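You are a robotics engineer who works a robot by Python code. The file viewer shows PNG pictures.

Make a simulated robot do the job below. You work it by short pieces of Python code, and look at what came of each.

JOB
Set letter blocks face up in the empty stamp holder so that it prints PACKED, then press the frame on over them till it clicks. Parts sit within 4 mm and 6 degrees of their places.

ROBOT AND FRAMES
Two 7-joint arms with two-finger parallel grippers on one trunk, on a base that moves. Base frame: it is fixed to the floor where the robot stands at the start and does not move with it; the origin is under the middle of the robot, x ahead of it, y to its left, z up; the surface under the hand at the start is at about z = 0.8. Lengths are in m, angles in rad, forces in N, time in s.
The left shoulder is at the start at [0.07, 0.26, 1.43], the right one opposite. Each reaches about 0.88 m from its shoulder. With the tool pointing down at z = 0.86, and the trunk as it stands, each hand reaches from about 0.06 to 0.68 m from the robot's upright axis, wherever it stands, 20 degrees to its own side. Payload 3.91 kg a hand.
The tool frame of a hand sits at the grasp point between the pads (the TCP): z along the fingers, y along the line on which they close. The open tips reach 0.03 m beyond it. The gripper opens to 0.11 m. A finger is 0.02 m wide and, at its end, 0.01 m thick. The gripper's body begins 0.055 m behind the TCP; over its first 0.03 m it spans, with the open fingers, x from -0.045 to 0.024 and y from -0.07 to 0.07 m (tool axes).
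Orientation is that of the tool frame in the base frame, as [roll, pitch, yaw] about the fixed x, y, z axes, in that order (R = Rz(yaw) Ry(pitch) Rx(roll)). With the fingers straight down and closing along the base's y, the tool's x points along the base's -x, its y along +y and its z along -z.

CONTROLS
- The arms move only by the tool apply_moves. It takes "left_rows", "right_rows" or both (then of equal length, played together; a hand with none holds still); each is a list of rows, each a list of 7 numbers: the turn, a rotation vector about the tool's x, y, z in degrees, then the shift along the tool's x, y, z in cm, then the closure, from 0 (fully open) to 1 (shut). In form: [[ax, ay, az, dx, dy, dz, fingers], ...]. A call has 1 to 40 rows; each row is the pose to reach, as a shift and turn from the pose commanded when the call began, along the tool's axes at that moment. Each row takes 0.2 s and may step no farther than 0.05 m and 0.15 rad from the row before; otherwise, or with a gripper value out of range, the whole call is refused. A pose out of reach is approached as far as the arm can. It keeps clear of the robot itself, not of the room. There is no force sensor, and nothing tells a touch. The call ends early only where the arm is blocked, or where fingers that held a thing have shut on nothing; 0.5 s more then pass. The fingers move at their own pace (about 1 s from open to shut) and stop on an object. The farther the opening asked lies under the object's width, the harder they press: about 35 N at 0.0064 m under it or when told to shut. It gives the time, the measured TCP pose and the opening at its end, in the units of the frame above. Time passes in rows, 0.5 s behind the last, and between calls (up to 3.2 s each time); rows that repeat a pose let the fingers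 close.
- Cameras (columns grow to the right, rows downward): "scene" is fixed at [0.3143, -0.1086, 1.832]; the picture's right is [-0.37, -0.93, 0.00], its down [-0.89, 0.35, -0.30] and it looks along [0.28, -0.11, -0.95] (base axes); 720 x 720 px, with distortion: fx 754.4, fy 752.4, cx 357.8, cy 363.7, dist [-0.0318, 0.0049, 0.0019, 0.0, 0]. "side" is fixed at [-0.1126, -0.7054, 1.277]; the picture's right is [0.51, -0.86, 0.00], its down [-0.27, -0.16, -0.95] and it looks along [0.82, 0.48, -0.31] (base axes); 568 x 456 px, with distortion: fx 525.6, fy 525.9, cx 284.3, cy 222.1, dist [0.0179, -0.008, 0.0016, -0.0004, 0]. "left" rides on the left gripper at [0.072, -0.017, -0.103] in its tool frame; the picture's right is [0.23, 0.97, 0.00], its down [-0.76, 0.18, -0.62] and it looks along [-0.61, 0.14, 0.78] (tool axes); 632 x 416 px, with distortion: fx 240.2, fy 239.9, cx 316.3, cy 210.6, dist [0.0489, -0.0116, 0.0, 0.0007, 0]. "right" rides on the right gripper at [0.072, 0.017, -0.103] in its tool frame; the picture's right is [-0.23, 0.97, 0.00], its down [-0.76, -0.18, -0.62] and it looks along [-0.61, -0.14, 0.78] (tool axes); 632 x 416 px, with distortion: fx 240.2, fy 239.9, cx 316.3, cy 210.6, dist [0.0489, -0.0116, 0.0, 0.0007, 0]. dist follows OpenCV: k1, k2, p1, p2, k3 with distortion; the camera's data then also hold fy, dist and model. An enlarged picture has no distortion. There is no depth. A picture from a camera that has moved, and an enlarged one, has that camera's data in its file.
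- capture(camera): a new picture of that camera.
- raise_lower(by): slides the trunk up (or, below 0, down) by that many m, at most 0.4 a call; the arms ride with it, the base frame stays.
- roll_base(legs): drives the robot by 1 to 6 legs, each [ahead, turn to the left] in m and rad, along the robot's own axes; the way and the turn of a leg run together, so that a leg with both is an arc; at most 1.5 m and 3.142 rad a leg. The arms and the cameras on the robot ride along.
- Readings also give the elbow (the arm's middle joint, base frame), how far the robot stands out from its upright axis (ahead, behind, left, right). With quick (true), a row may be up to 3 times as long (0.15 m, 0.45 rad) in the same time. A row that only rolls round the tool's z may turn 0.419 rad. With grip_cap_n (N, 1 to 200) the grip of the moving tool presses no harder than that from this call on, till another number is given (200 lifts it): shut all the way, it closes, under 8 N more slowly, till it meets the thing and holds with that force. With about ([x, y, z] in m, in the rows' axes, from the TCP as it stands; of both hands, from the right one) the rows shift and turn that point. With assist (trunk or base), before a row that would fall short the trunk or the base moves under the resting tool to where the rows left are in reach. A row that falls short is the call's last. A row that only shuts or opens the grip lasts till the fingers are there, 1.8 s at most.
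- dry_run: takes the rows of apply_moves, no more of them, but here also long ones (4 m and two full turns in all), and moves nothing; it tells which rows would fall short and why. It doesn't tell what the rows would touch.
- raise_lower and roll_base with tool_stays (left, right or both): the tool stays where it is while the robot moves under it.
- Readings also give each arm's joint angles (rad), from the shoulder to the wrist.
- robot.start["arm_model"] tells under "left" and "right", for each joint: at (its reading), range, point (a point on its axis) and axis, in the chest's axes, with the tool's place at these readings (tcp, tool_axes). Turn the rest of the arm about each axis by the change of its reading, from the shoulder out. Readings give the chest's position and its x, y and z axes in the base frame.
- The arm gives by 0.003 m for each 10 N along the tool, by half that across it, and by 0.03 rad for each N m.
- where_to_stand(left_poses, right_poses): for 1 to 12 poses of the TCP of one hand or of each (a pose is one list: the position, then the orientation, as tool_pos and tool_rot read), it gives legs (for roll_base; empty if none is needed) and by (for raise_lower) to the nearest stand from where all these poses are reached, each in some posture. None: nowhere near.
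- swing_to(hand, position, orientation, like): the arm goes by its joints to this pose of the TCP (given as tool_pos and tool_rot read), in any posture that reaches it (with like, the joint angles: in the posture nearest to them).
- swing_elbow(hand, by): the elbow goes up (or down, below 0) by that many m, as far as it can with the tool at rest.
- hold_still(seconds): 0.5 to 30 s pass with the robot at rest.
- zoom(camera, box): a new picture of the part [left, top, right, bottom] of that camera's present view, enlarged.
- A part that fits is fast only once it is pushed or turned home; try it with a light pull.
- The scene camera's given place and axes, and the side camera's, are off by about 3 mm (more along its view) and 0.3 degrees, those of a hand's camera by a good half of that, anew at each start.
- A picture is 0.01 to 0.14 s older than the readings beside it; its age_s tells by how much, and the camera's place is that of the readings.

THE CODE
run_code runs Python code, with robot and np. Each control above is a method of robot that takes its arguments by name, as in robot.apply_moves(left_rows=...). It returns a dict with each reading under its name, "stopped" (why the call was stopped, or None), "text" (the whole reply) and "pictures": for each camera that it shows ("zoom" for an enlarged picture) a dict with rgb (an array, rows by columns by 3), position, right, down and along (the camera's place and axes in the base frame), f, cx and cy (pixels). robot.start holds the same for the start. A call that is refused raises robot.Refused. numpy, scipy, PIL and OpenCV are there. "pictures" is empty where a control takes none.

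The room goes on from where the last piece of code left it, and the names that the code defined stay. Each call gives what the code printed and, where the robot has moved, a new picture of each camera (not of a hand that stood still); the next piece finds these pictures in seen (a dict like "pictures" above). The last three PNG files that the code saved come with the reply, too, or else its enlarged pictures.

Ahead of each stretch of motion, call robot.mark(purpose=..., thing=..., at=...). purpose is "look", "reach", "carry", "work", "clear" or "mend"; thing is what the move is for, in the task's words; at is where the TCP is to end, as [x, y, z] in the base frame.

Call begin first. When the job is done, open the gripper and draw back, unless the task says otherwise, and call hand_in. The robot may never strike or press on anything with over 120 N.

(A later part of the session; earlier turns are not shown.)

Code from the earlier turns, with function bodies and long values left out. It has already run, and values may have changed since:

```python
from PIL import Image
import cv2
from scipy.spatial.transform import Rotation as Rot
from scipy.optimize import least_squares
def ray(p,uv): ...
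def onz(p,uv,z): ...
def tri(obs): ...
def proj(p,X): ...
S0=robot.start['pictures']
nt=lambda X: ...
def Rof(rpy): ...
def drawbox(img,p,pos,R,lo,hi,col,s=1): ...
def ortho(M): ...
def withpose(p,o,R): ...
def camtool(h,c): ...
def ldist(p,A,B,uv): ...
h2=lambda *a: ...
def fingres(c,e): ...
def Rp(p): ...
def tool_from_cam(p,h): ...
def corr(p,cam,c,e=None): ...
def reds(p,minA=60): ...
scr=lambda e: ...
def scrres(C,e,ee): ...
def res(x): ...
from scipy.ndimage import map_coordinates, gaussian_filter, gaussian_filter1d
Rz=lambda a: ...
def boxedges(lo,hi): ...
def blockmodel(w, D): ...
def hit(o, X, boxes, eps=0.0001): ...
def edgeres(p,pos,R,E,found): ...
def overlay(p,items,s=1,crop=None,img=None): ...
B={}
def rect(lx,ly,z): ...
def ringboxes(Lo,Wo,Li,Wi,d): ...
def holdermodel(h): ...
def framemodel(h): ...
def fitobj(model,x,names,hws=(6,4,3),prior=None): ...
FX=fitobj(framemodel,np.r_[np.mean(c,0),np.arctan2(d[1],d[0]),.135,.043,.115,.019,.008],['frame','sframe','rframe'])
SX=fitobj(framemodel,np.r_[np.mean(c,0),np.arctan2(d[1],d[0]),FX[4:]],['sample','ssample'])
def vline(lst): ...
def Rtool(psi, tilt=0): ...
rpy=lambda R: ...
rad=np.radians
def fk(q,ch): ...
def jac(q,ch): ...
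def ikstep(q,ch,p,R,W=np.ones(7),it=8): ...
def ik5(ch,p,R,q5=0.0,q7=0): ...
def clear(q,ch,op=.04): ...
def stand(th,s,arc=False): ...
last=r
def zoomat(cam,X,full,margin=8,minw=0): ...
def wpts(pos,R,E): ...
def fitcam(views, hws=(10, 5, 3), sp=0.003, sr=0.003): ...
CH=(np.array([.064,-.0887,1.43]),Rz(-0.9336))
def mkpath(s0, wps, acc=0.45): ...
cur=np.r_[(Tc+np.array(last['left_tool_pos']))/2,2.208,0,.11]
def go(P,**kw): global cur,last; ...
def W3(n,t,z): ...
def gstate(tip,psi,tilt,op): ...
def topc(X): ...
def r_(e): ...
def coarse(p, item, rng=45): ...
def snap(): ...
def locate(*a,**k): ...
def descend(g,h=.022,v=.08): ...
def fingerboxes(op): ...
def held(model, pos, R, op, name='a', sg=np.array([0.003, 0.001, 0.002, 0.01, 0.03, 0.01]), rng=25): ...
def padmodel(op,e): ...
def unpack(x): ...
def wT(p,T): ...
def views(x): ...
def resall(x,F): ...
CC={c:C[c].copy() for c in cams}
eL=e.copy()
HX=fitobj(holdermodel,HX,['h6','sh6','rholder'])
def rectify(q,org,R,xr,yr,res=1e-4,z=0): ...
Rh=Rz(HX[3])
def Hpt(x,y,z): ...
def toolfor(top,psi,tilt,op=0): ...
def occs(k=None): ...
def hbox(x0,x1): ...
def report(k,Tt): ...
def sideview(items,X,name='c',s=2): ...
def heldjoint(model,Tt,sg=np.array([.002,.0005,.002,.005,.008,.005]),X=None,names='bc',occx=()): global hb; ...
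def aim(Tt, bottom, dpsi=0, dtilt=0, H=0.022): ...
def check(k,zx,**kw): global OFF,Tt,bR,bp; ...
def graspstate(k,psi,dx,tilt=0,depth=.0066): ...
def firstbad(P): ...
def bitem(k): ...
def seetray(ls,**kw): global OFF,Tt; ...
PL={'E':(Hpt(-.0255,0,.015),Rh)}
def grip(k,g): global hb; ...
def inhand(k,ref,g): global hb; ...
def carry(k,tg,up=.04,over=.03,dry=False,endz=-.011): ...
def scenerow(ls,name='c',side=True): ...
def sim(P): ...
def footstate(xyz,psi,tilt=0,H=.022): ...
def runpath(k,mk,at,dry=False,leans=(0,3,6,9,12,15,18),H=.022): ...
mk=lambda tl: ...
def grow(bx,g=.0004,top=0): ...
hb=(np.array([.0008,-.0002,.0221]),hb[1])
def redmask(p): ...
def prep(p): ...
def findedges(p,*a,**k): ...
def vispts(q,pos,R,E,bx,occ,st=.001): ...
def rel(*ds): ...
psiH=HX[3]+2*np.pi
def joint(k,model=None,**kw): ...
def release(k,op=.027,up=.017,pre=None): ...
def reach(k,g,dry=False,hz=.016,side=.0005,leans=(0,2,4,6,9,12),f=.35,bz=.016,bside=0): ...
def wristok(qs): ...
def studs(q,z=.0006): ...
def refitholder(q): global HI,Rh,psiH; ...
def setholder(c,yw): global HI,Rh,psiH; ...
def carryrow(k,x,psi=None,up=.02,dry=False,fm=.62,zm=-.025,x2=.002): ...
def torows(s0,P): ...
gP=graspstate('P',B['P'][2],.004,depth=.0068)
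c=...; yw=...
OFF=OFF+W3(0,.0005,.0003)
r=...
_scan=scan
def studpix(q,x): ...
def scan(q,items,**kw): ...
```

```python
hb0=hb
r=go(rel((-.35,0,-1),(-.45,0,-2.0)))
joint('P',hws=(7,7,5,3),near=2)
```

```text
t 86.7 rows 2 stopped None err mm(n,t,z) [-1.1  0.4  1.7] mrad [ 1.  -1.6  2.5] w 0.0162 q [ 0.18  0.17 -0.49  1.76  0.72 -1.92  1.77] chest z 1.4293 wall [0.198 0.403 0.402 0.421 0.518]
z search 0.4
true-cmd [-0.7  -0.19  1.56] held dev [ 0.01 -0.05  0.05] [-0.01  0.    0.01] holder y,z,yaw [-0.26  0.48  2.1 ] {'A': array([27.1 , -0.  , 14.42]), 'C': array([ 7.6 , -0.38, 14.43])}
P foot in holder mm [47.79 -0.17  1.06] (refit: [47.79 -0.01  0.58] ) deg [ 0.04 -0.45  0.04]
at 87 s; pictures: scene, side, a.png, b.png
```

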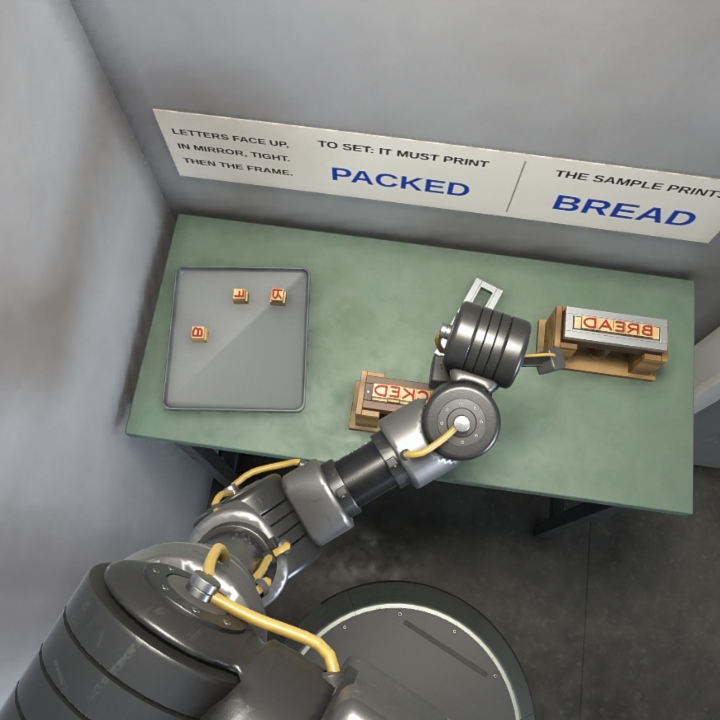

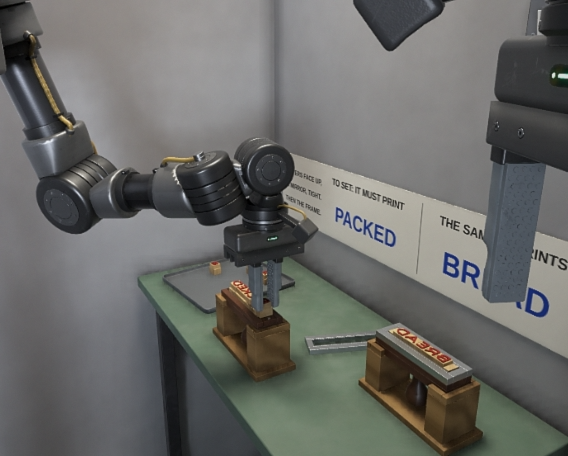

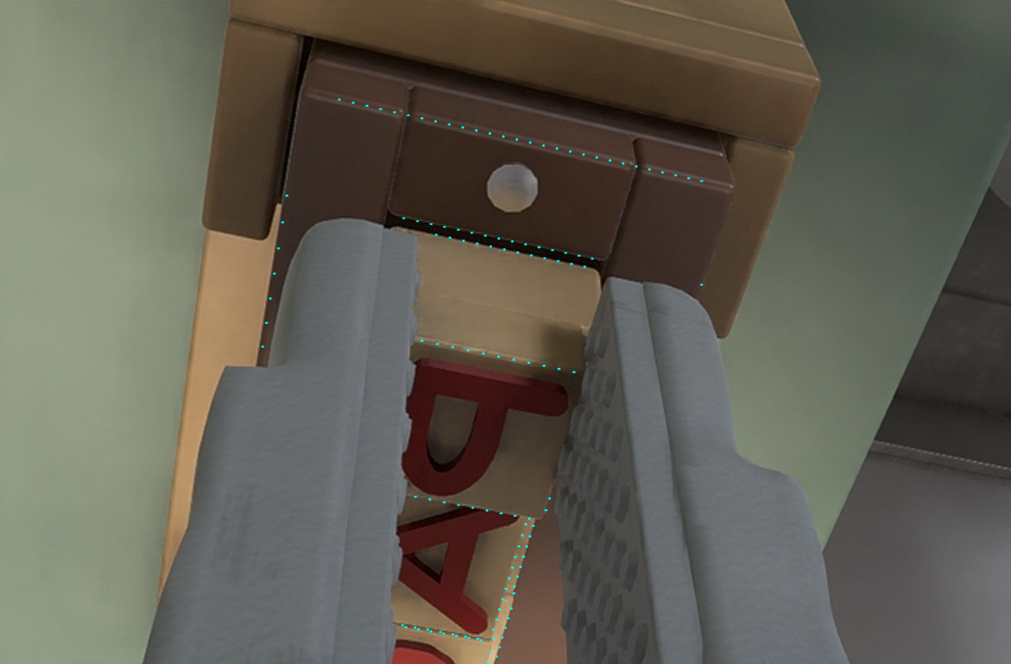

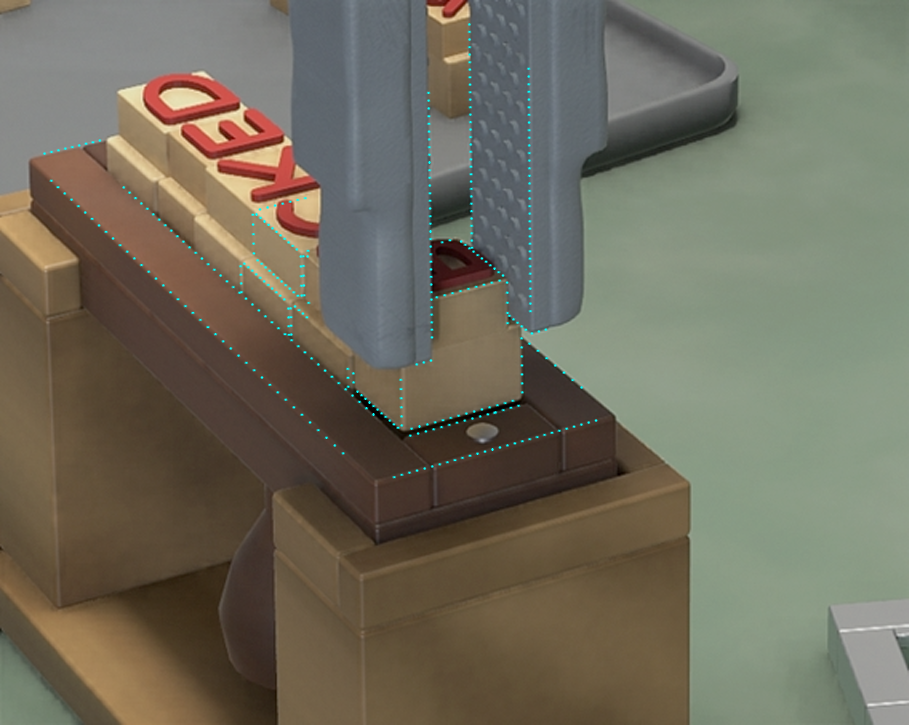

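```python
r=go(rel((-.5,0,-.3),(-.6,0,-1.2),(-.6,0,-3.0)))
joint('P',hws=(7,7,5,3),near=2)
```

```text
t 87.6 rows 3 stopped None err mm(n,t,z) [ 0.1 -0.1  0.7] mrad [ 0.  -2.6 -0.5] w 0.0162 q [ 0.17  0.16 -0.48  1.75  0.72 -1.91  1.77] chest z 1.4293 wall [0.199 0.403 0.401 0.42  0.517]
z search 0.7
true-cmd [-0.54 -0.39  1.7 ] held dev [ 0.17  0.05 -0.05] [-0.01  0.03 -0.  ] holder y,z,yaw [-0.16  0.3   1.6 ] {'A': array([27.05, -0.09, 14.61]), 'C': array([ 7.64, -0.45, 14.6 ])}
P foot in holder mm [47.58 -0.09 -1.7 ] (refit: [47.58  0.   -2.01] ) deg [ 0.06 -0.52  0.01]
at 88 s; pictures: scene, side, a.png, b.png
```

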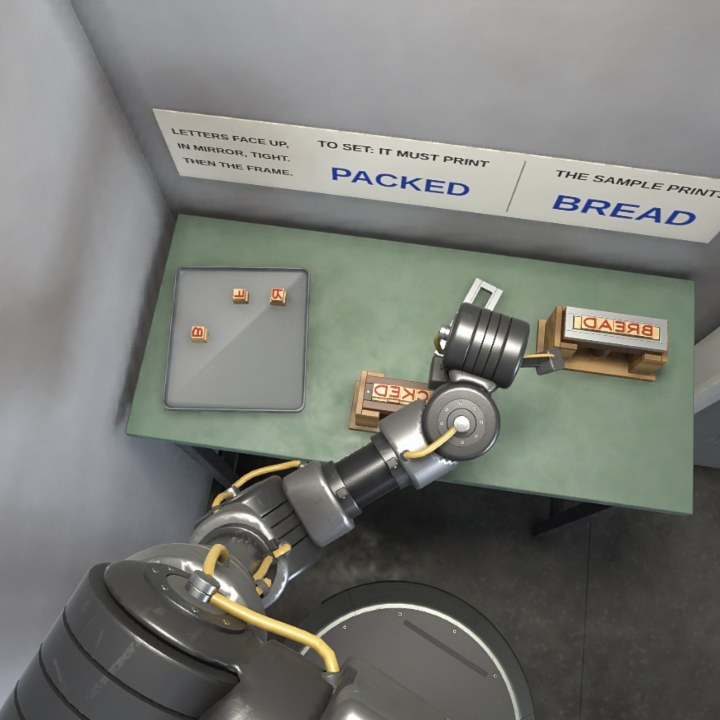

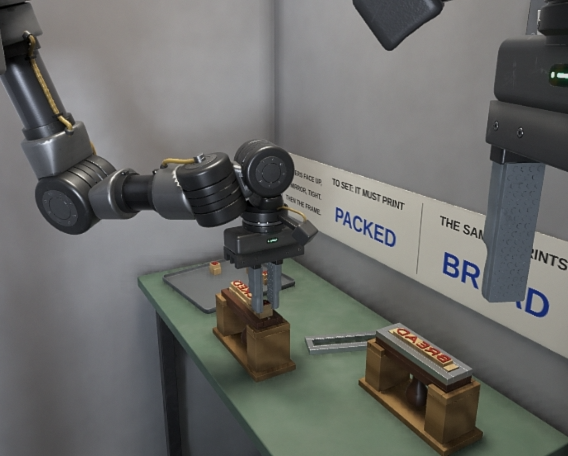

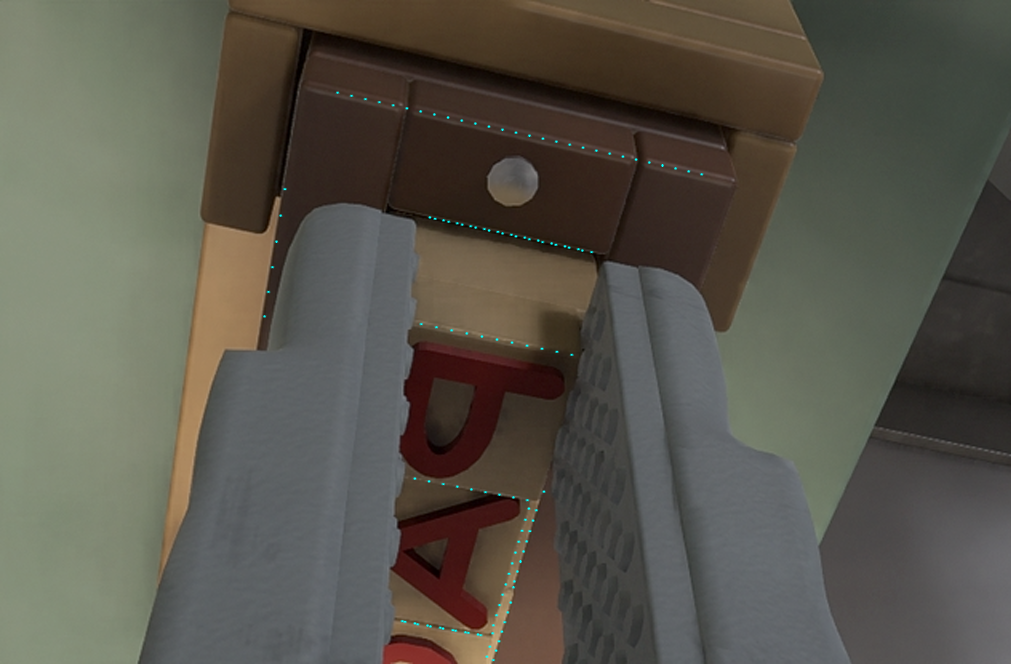

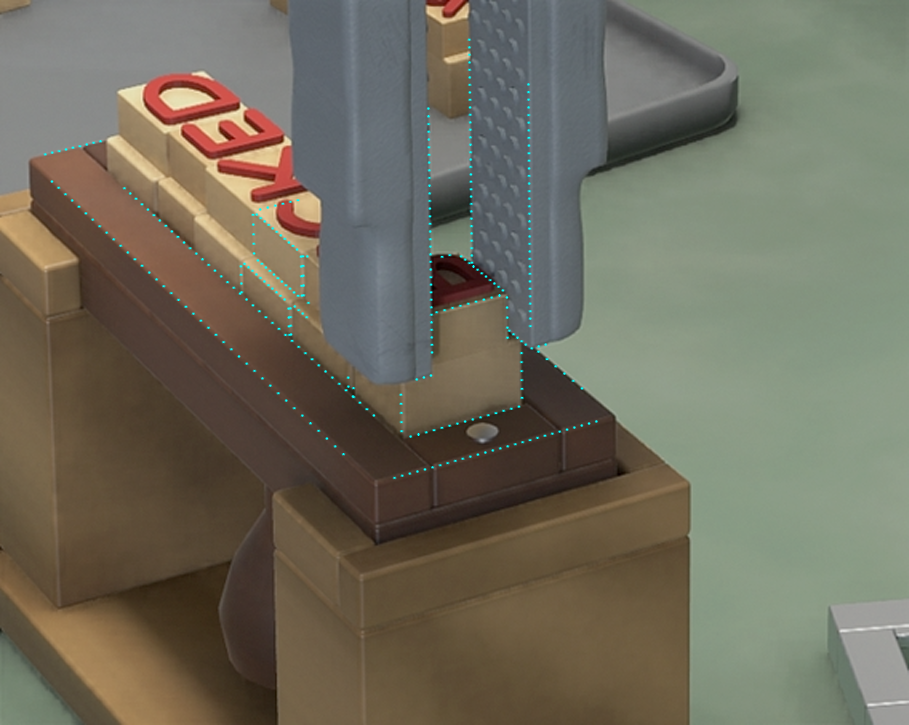

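```python
r=go(rel((-.3,-.1,-2.2),(-.7,-.2,-4.4),(-1.3,-.2,-5.1)))
joint('P',hws=(7,7,5,3),near=2)
```

```text
t 88.4 rows 3 stopped None err mm(n,t,z) [ 0.9 -0.5  0.1] mrad [ 1.  -1.6  2.5] w 0.0162 q [ 0.17  0.15 -0.47  1.74  0.72 -1.89  1.75] chest z 1.4293 wall [0.201 0.404 0.401 0.42  0.517]
z search 1.3
true-cmd [ 0.1  -0.86  1.91] held dev [ 0.03 -0.09  0.01] [-0.    0.03 -0.02] holder y,z,yaw [-0.12  0.25  1.01] {'A': array([27.09, -0.05, 14.67]), 'C': array([ 7.62, -0.43, 14.65])}
P foot in holder mm [46.61  0.46 -6.66] (refit: [46.61  0.54 -6.91] ) deg [ 0.03 -0.51 -0.02]
at 88 s; pictures: scene, left, side, a.png, b.png
```

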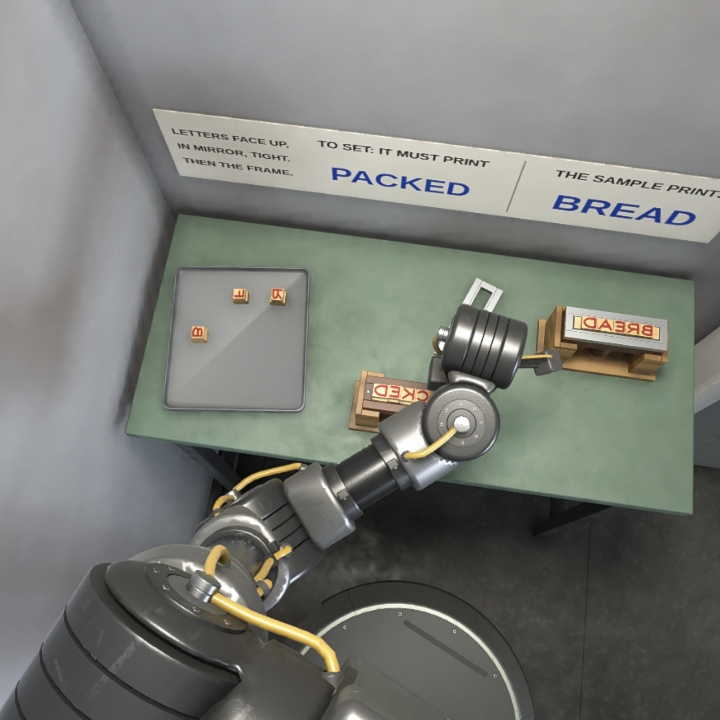

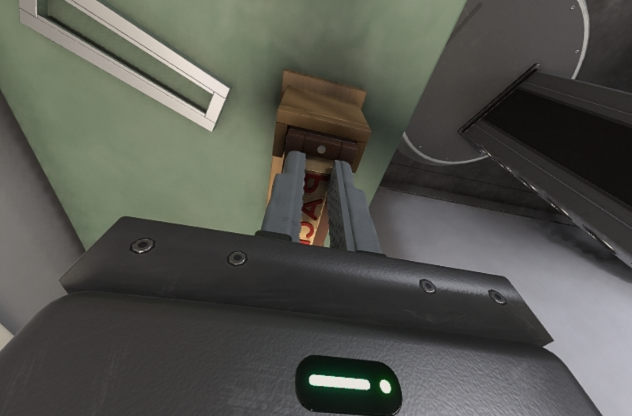

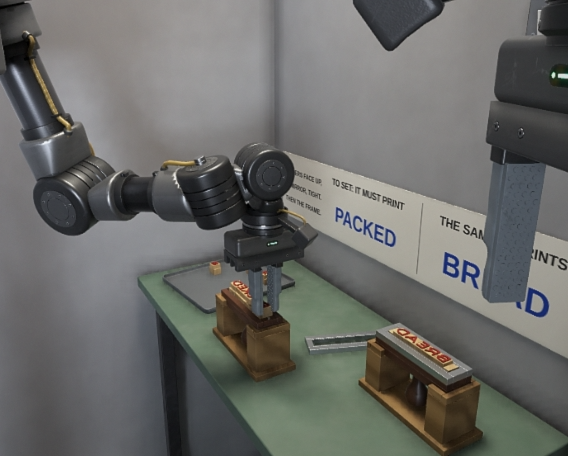

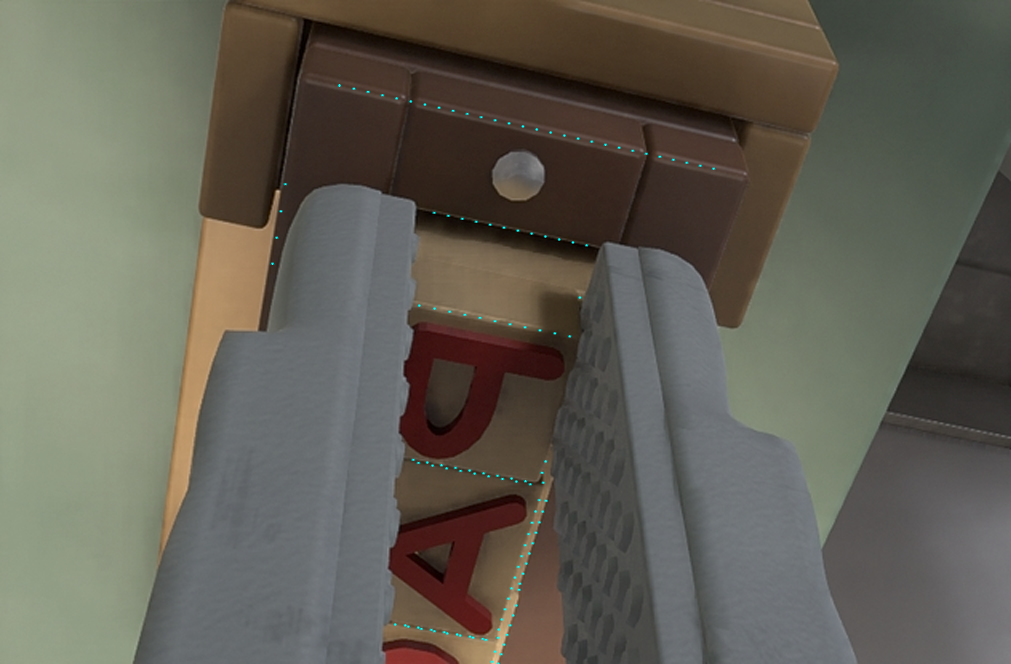

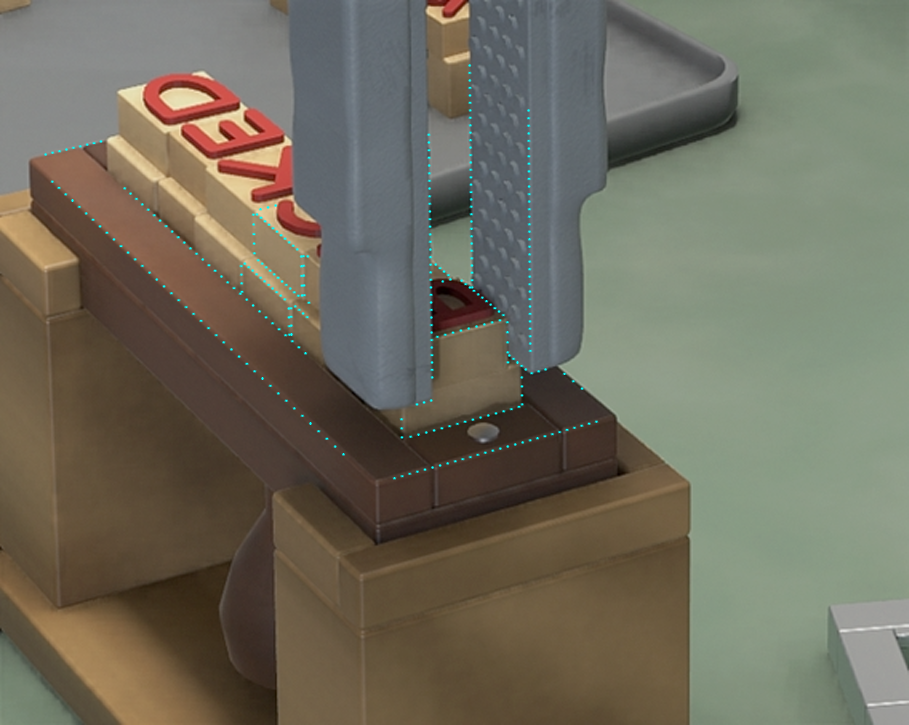

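```python
r=go(rel((-.35,-.45,-.1)))
PL['P']=(Hpt(.0463,0,.0149),Rh)
r=release('P',up=.018)
gF=gstate(np.r_[FX[:2],FX[2]-.0066],FX[3]+np.pi,0,.064)
h=gF.copy();h[2]+=.018; b=h.copy();b[2]+=.025
for tl in (0,3,6,9,12):
    m=cur+(b-cur)*.33; m[:2]=(cur+(b-cur)*.48)[:2]; m[2]=cur[2]; m[4]=rad(tl)
    P=mkpath(cur,[(m,.24,.03),(b,.24,.025,.012),(h,.08,0)]); qs=sim(P); ok=wristok(qs[1:])
    if ok: break
d=robot.dry_run(left_rows=torows(cur,P))['text']; cb=np.min([clear(q,CH,.064)['back'] for q in qs]); print(len(P),tl,ok,d,qs[-1].round(2),cb)
if r and ok and 'every' in d and cb>.02:
    robot.mark(purpose='reach',thing='frame',at=[float(v) for v in gF[:3]]); r=go(P)
    FM=framemodel([.1346,.0432,.1155,.0192,.009]); FI=(FX[:3],Rz(FX[3]),*FM)
    fbox=lambda x0,x1:np.array([FX[:3]+Rz(FX[3])@[x,y,0] for x in(x0,x1) for y in(-.023,.023)])
    OFF=np.array(last['left_tool_pos'])-cur[:3]
    Tt=locate([FI,FI],occ=occs()[:1],zoomX=[fbox(-.069,-.01),fbox(0,.069)],rng=31); OFF=Tt[0]-cur[:3]
    sideview([(*Tt,*padmodel(last['left_gripper_width'],eL),(255,255,0)),(*FI,(0,255,255))],np.r_[fbox(-.069,.03),[Tt[0]]])
```

```text
t 88.7 rows 1 stopped None err mm(n,t,z) [-0.2 -0.1 -0.1] mrad [-2.  -3.6 -0.5] w 0.0162 q [ 0.16  0.16 -0.47  1.74  0.72 -1.89  1.75] chest z 1.4292 wall [0.2   0.403 0.4   0.419 0.516]
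t 90.1 rows 4 stopped None err mm(n,t,z) [-1.5 -0.5 -0.1] mrad [-2.  -3.6  3.5] w 0.027 q [ 0.18  0.18 -0.5   1.8   0.71 -1.95  1.79] chest z 1.4293 wall [0.193 0.398 0.399 0.419 0.516]
18 0 True every row is in reach [ 0.49  0.02  0.    0.95 -0.11 -1.44  0.15] 0.064
t 94.0 rows 18 stopped None err mm(n,t,z) [ 0.6  1.7 -0.9] mrad [3.1 6.3 0.2] w 0.063 q [ 0.49  0.02  0.    0.95 -0.11 -1.45  0.15] chest z 1.4293 wall [0.282 0.392 0.409 0.411 0.44 ]
shift [array([ 1, 11]), array([5, 3])] true-cmd mm [-1.33  1.21  0.06] mrad [ 3.2  4.3 -0. ] true-camread [-0.48  0.95 -0.06] res 0.46
at 94 s; pictures: scene, left, side, a.png, b.png, c.png
```

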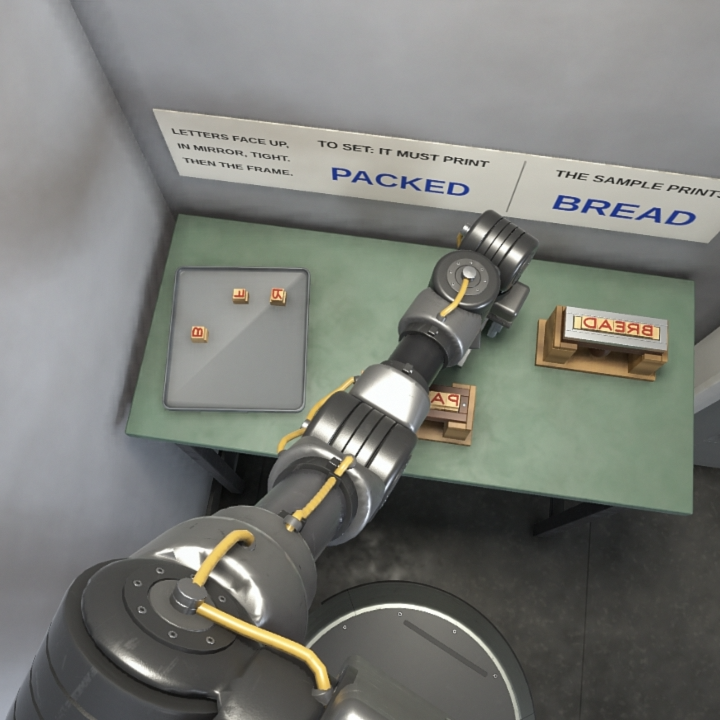

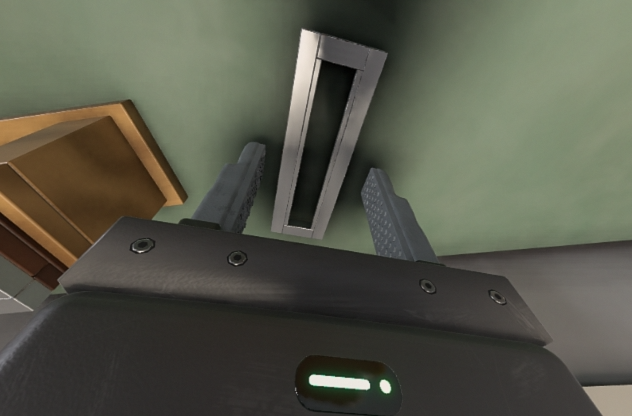

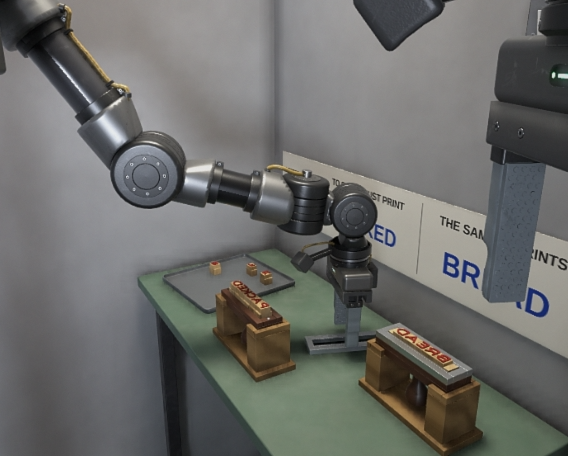

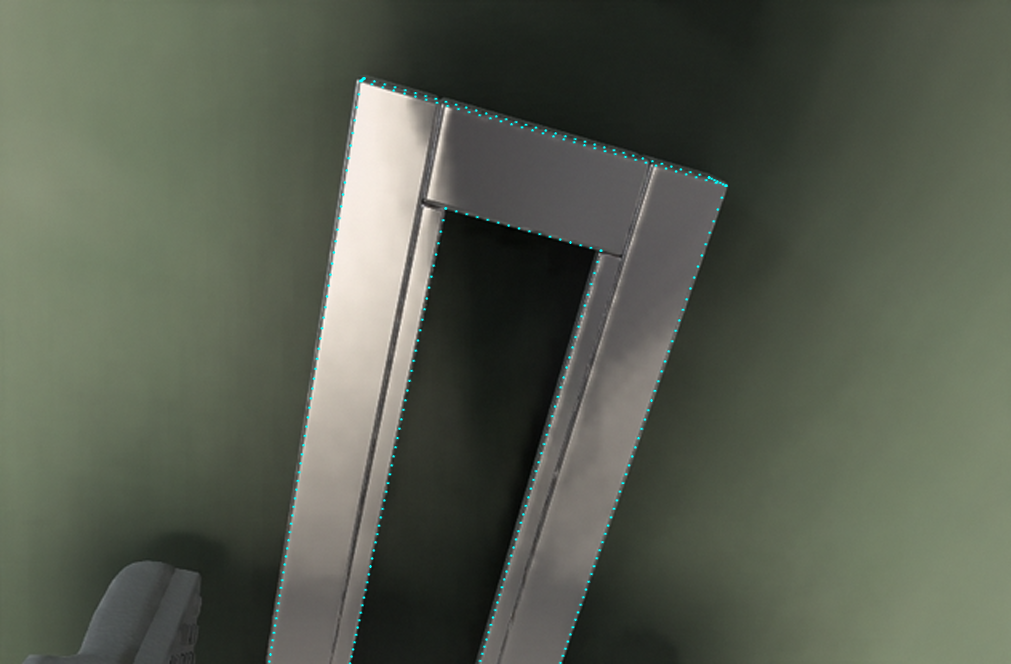

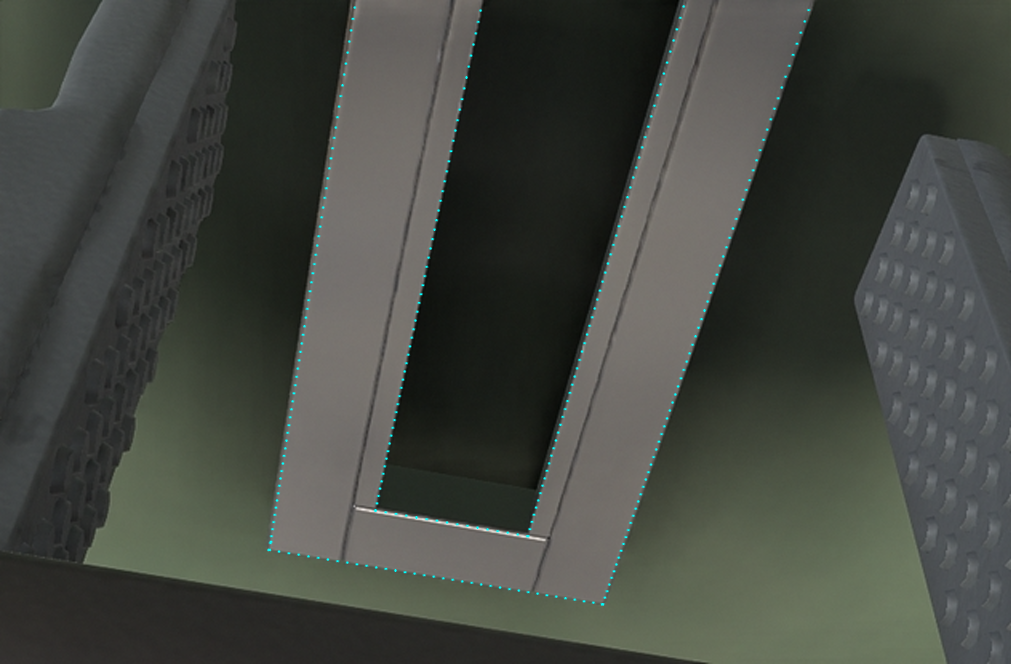

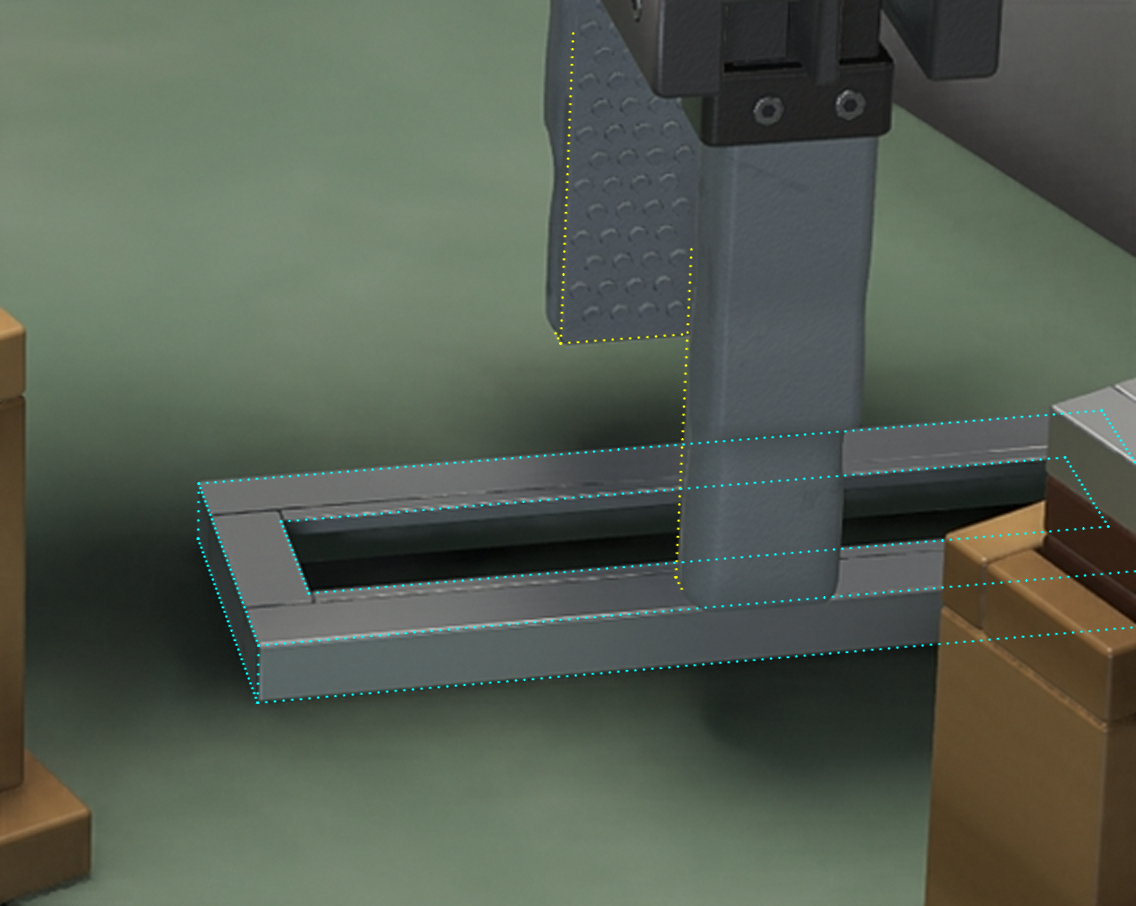

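```python
s=gF.copy(); s[:3]-=OFF+W3(.0004,-.0003,-.0002); s[5]=cur[5]; c_=s.copy();c_[5]=0
robot.mark(purpose='reach',thing='frame',at=[float(v) for v in s[:3]])
r=go(np.r_[mkpath(cur,[(s,.05,0)]),[c_]],grip_cap_n=35)
FM=framemodel([.1346,.0433,.1155,.0190,.009]); FI=(FX[:3],Rz(FX[3]),*FM)
def fitframe(init,hs,Tinit,tsg=.002):
    # frame in the hand, and hand in the scene, from hand and side cameras
    snap(); op=last['left_gripper_width']; T0=(Tinit,ortho(tool_from_cam(last['pictures']['left'],'left')[1]+Rof(last['left_tool_rot']))); RV=lambda v:Rot.from_rotvec(v).as_matrix()
    stt=lambda e:((T0[0]+e[:3],RV(e[3:6])@T0[1]),(init[0]+e[6:9],RV(e[9:12])@init[1]))
    full=corr(wT(last['pictures']['left'],T0),'left',CC['left']); fp,fR=T0[0]+T0[1]@init[0],T0[1]@init[1]
    fb_=lambda x0,x1:np.array([fp+fR@[x,y,0] for x in(x0,x1) for y in(-.023,.023)])
    hp=[prep(zoomat('left',fb_(*x),full)) for x in((-.069,-.015),(-.01,.069))]; sp=prep(corr(zoomat('side',np.r_[fb_(-.069,.03),[T0[0]]],corr(S0['side'],'side',CC['side'])),'side',CC['side']))
    smp=(SX[:3],Rz(SX[3]),[((-.078,-.032,-.1),(.078,.032,.003))])
    def vw(e):
        T,h=stt(e); hw_=(T[0]+T[1]@h[0],T[1]@h[1]); f=(*T,grow(fingerboxes(op+.0014),.0008))
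        return [(corr(wT(p,T),'left',CC['left']),*hw_,*FM,[f],2.) for p in hp]+[(sp,*hw_,*FM,[f,smp],1.),(sp,*T,*padmodel(op,eL),[(*hw_,FM[1])],1.)]
    e=np.zeros(12); sg=np.r_[[tsg]*3,.002,.002,.003,hs]
    for hw in (12,8,5,3):
        F=[findedges(*v[:6],hw=hw if v[6]>1 else min(hw,7),thr=1.2,step=6) for v in vw(e)]
        e=least_squares(lambda e:np.concatenate([np.arcsinh(edgeres(*v[:4],f)/v[6]*2)/2 for v,f in zip(vw(e),F)]+[e/sg]),e,x_scale=1e-3,max_nfev=10).x
    T,h=stt(e); print('true-cmd',(nt(T[0]-cur[:3])*1000).round(2),'in hand',(h[0]*1000).round(2),'deg',np.degrees(e[9:]).round(2),'frame z',(T[0]+T[1]@h[0])[2])
    for n,v in zip('abc',vw(e)): Image.fromarray(overlay(v[0],[(*v[1:5],(0,255,255))]+([(*T,*padmodel(op,eL),(255,255,0))] if n=='c' else []),1.5)).save(n+'.png')
    return T,h
Rn=Rtool(gF[3]).T@Rz(FX[3])
Tt,hb=fitframe((np.array([0,0,.0236]),Rn),np.array([.002,.0004,.002,.005,.008,.004]),np.array(last['left_tool_pos'])+W3(-.0005,.0005,0)); hb0=hb
```

```text
t 96.3 rows 4 stopped None err mm(n,t,z) [-1.2 -1.4  0.1] mrad [3.3 4.1 1.2] w 0.0429 q [ 0.51  0.02 -0.01  0.85 -0.1  -1.37  0.15] chest z 1.4293 wall [0.285 0.393 0.412 0.414 0.443]
true-cmd [-1.35 -0.72 -0.61] in hand [ 0.1  -0.16 22.62] deg [ 0.21  0.02 -0.04] frame z 0.8093010406119834
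at 96 s; pictures: scene, left, side, a.png, b.png, c.png
```

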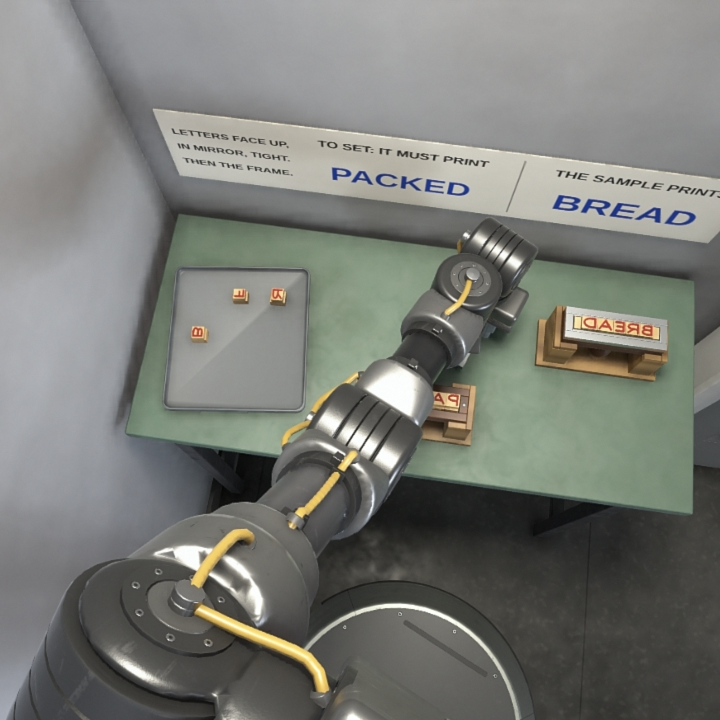

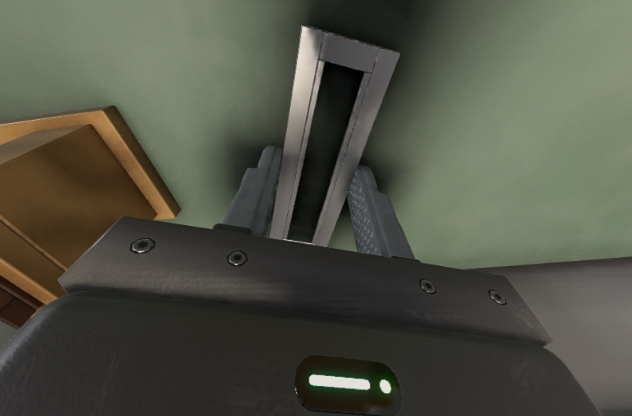

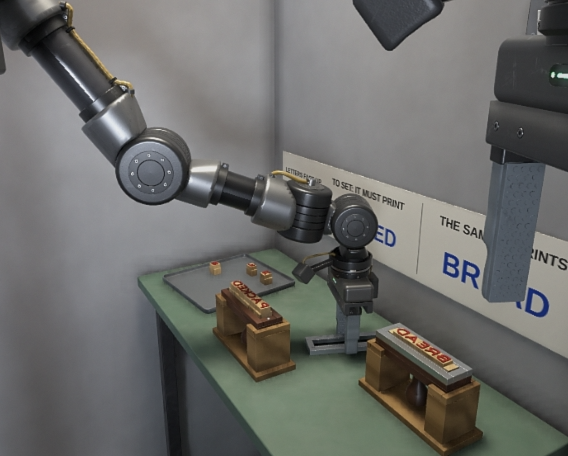

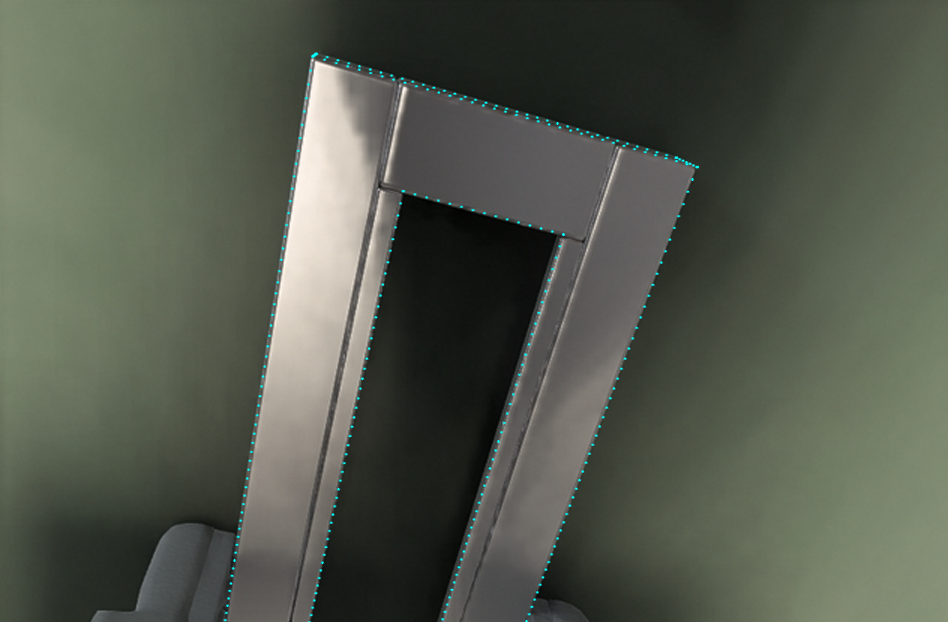

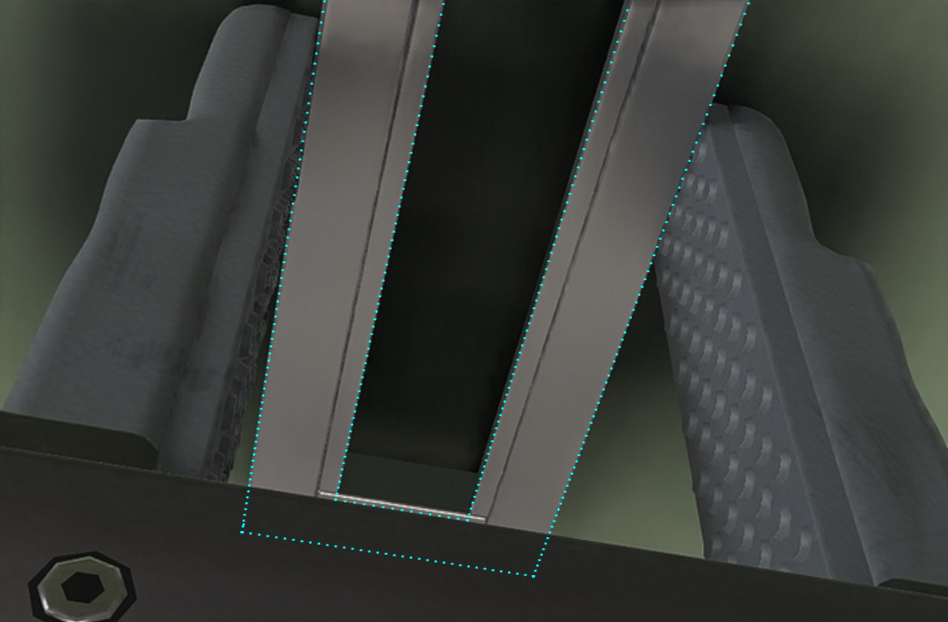

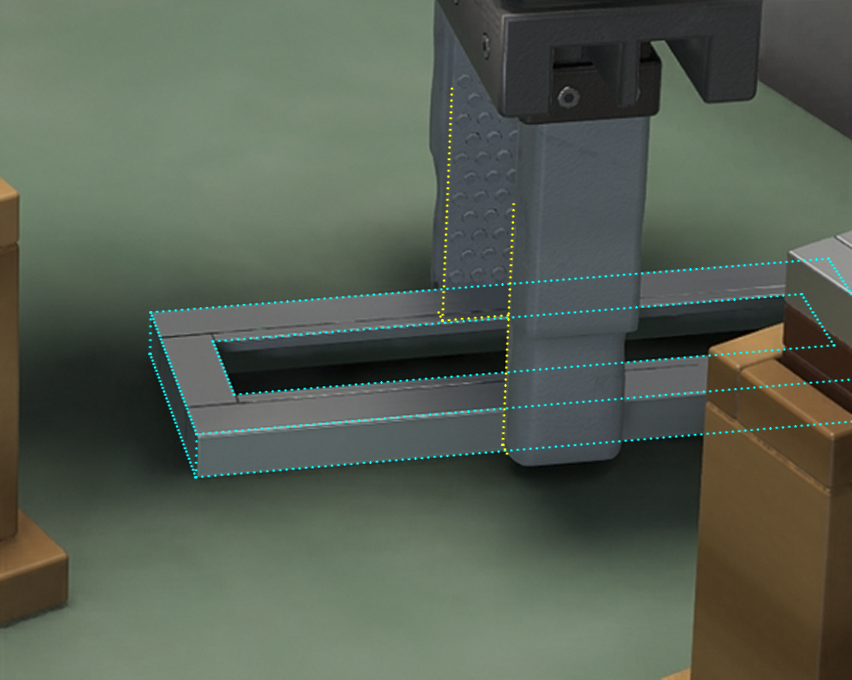

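```python
qs_=scenerow('P')
Image.fromarray(cv2.resize(qs_[1]['rgb'][30:340,100:500],None,fx=2.8,fy=2.8,interpolation=cv2.INTER_CUBIC)).save('a.png')
u=studpix(qs_[0],.0625); print(u, None if u is None else Rh.T@(onz(qs_[0],u,HX[2]+.0006)-HX[:3])*1000)
OFFH=W3(-.0003,0,.0012); psiF=psiH-np.pi; dpsi=psiF-cur[3]; a=cur.copy();a[2]+=.03
fs=lambda xyz,psi,tl=0:footstate(xyz,psi,tl,H=.009)
mk=lambda tl:mkpath(cur,[(a,.14,.015,.025),(fs((.035,.105,.028),cur[3]+.85*dpsi,tl),.22,.03),(fs((-.0003,0,.030),psiF),.18,.02,.004),(fs((-.0003,-.0002,.020),psiF),.04,0)])
runpath('frame',mk,fs((0,0,0),psiF)[:3],dry=True,H=.009)
```

```text
P [46.22 -0.24 14.82] span 37.72 54.72 yaw -0.1
[649.1114 405.8455] [62.715 -0.049  0.6  ]
foot [[67, 147, -77], [65, 146, -56], [61, 141, -42], [57, 137, -32], [53, 132, -22], [49, 127, -12], [45, 122, -2], [42, 116, 9], [37, 106, 19], [29, 86, 27], [19, 56, 29], [9, 28, 29], [3, 8, 29], [0, 0, 25], [0, 0, 20]]
15 lean 18 False every row is in reach q [ 0.14 -0.27  0.49  1.84 -0.87 -1.97 -0.79] wall [0.265 0.288 0.318 0.374 0.303] 0.063
[[-0.1  -0.14 -0.21 -0.29 -0.38 -0.47 -0.57 -0.67 -0.76 -0.83 -0.87 -0.91 -0.85 -0.86 -0.87]
 [-1.4  -1.48 -1.52 -1.54 -1.55 -1.58 -1.61 -1.65 -1.73 -1.82 -1.9  -1.96 -1.98 -1.98 -1.97]
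 [ 0.15  0.12  0.05 -0.04 -0.13 -0.25 -0.38 -0.52 -0.69 -0.83 -0.84 -0.82 -0.83 -0.81 -0.79]]
at 96 s; pictures: scene, side, c.png, a.png
```

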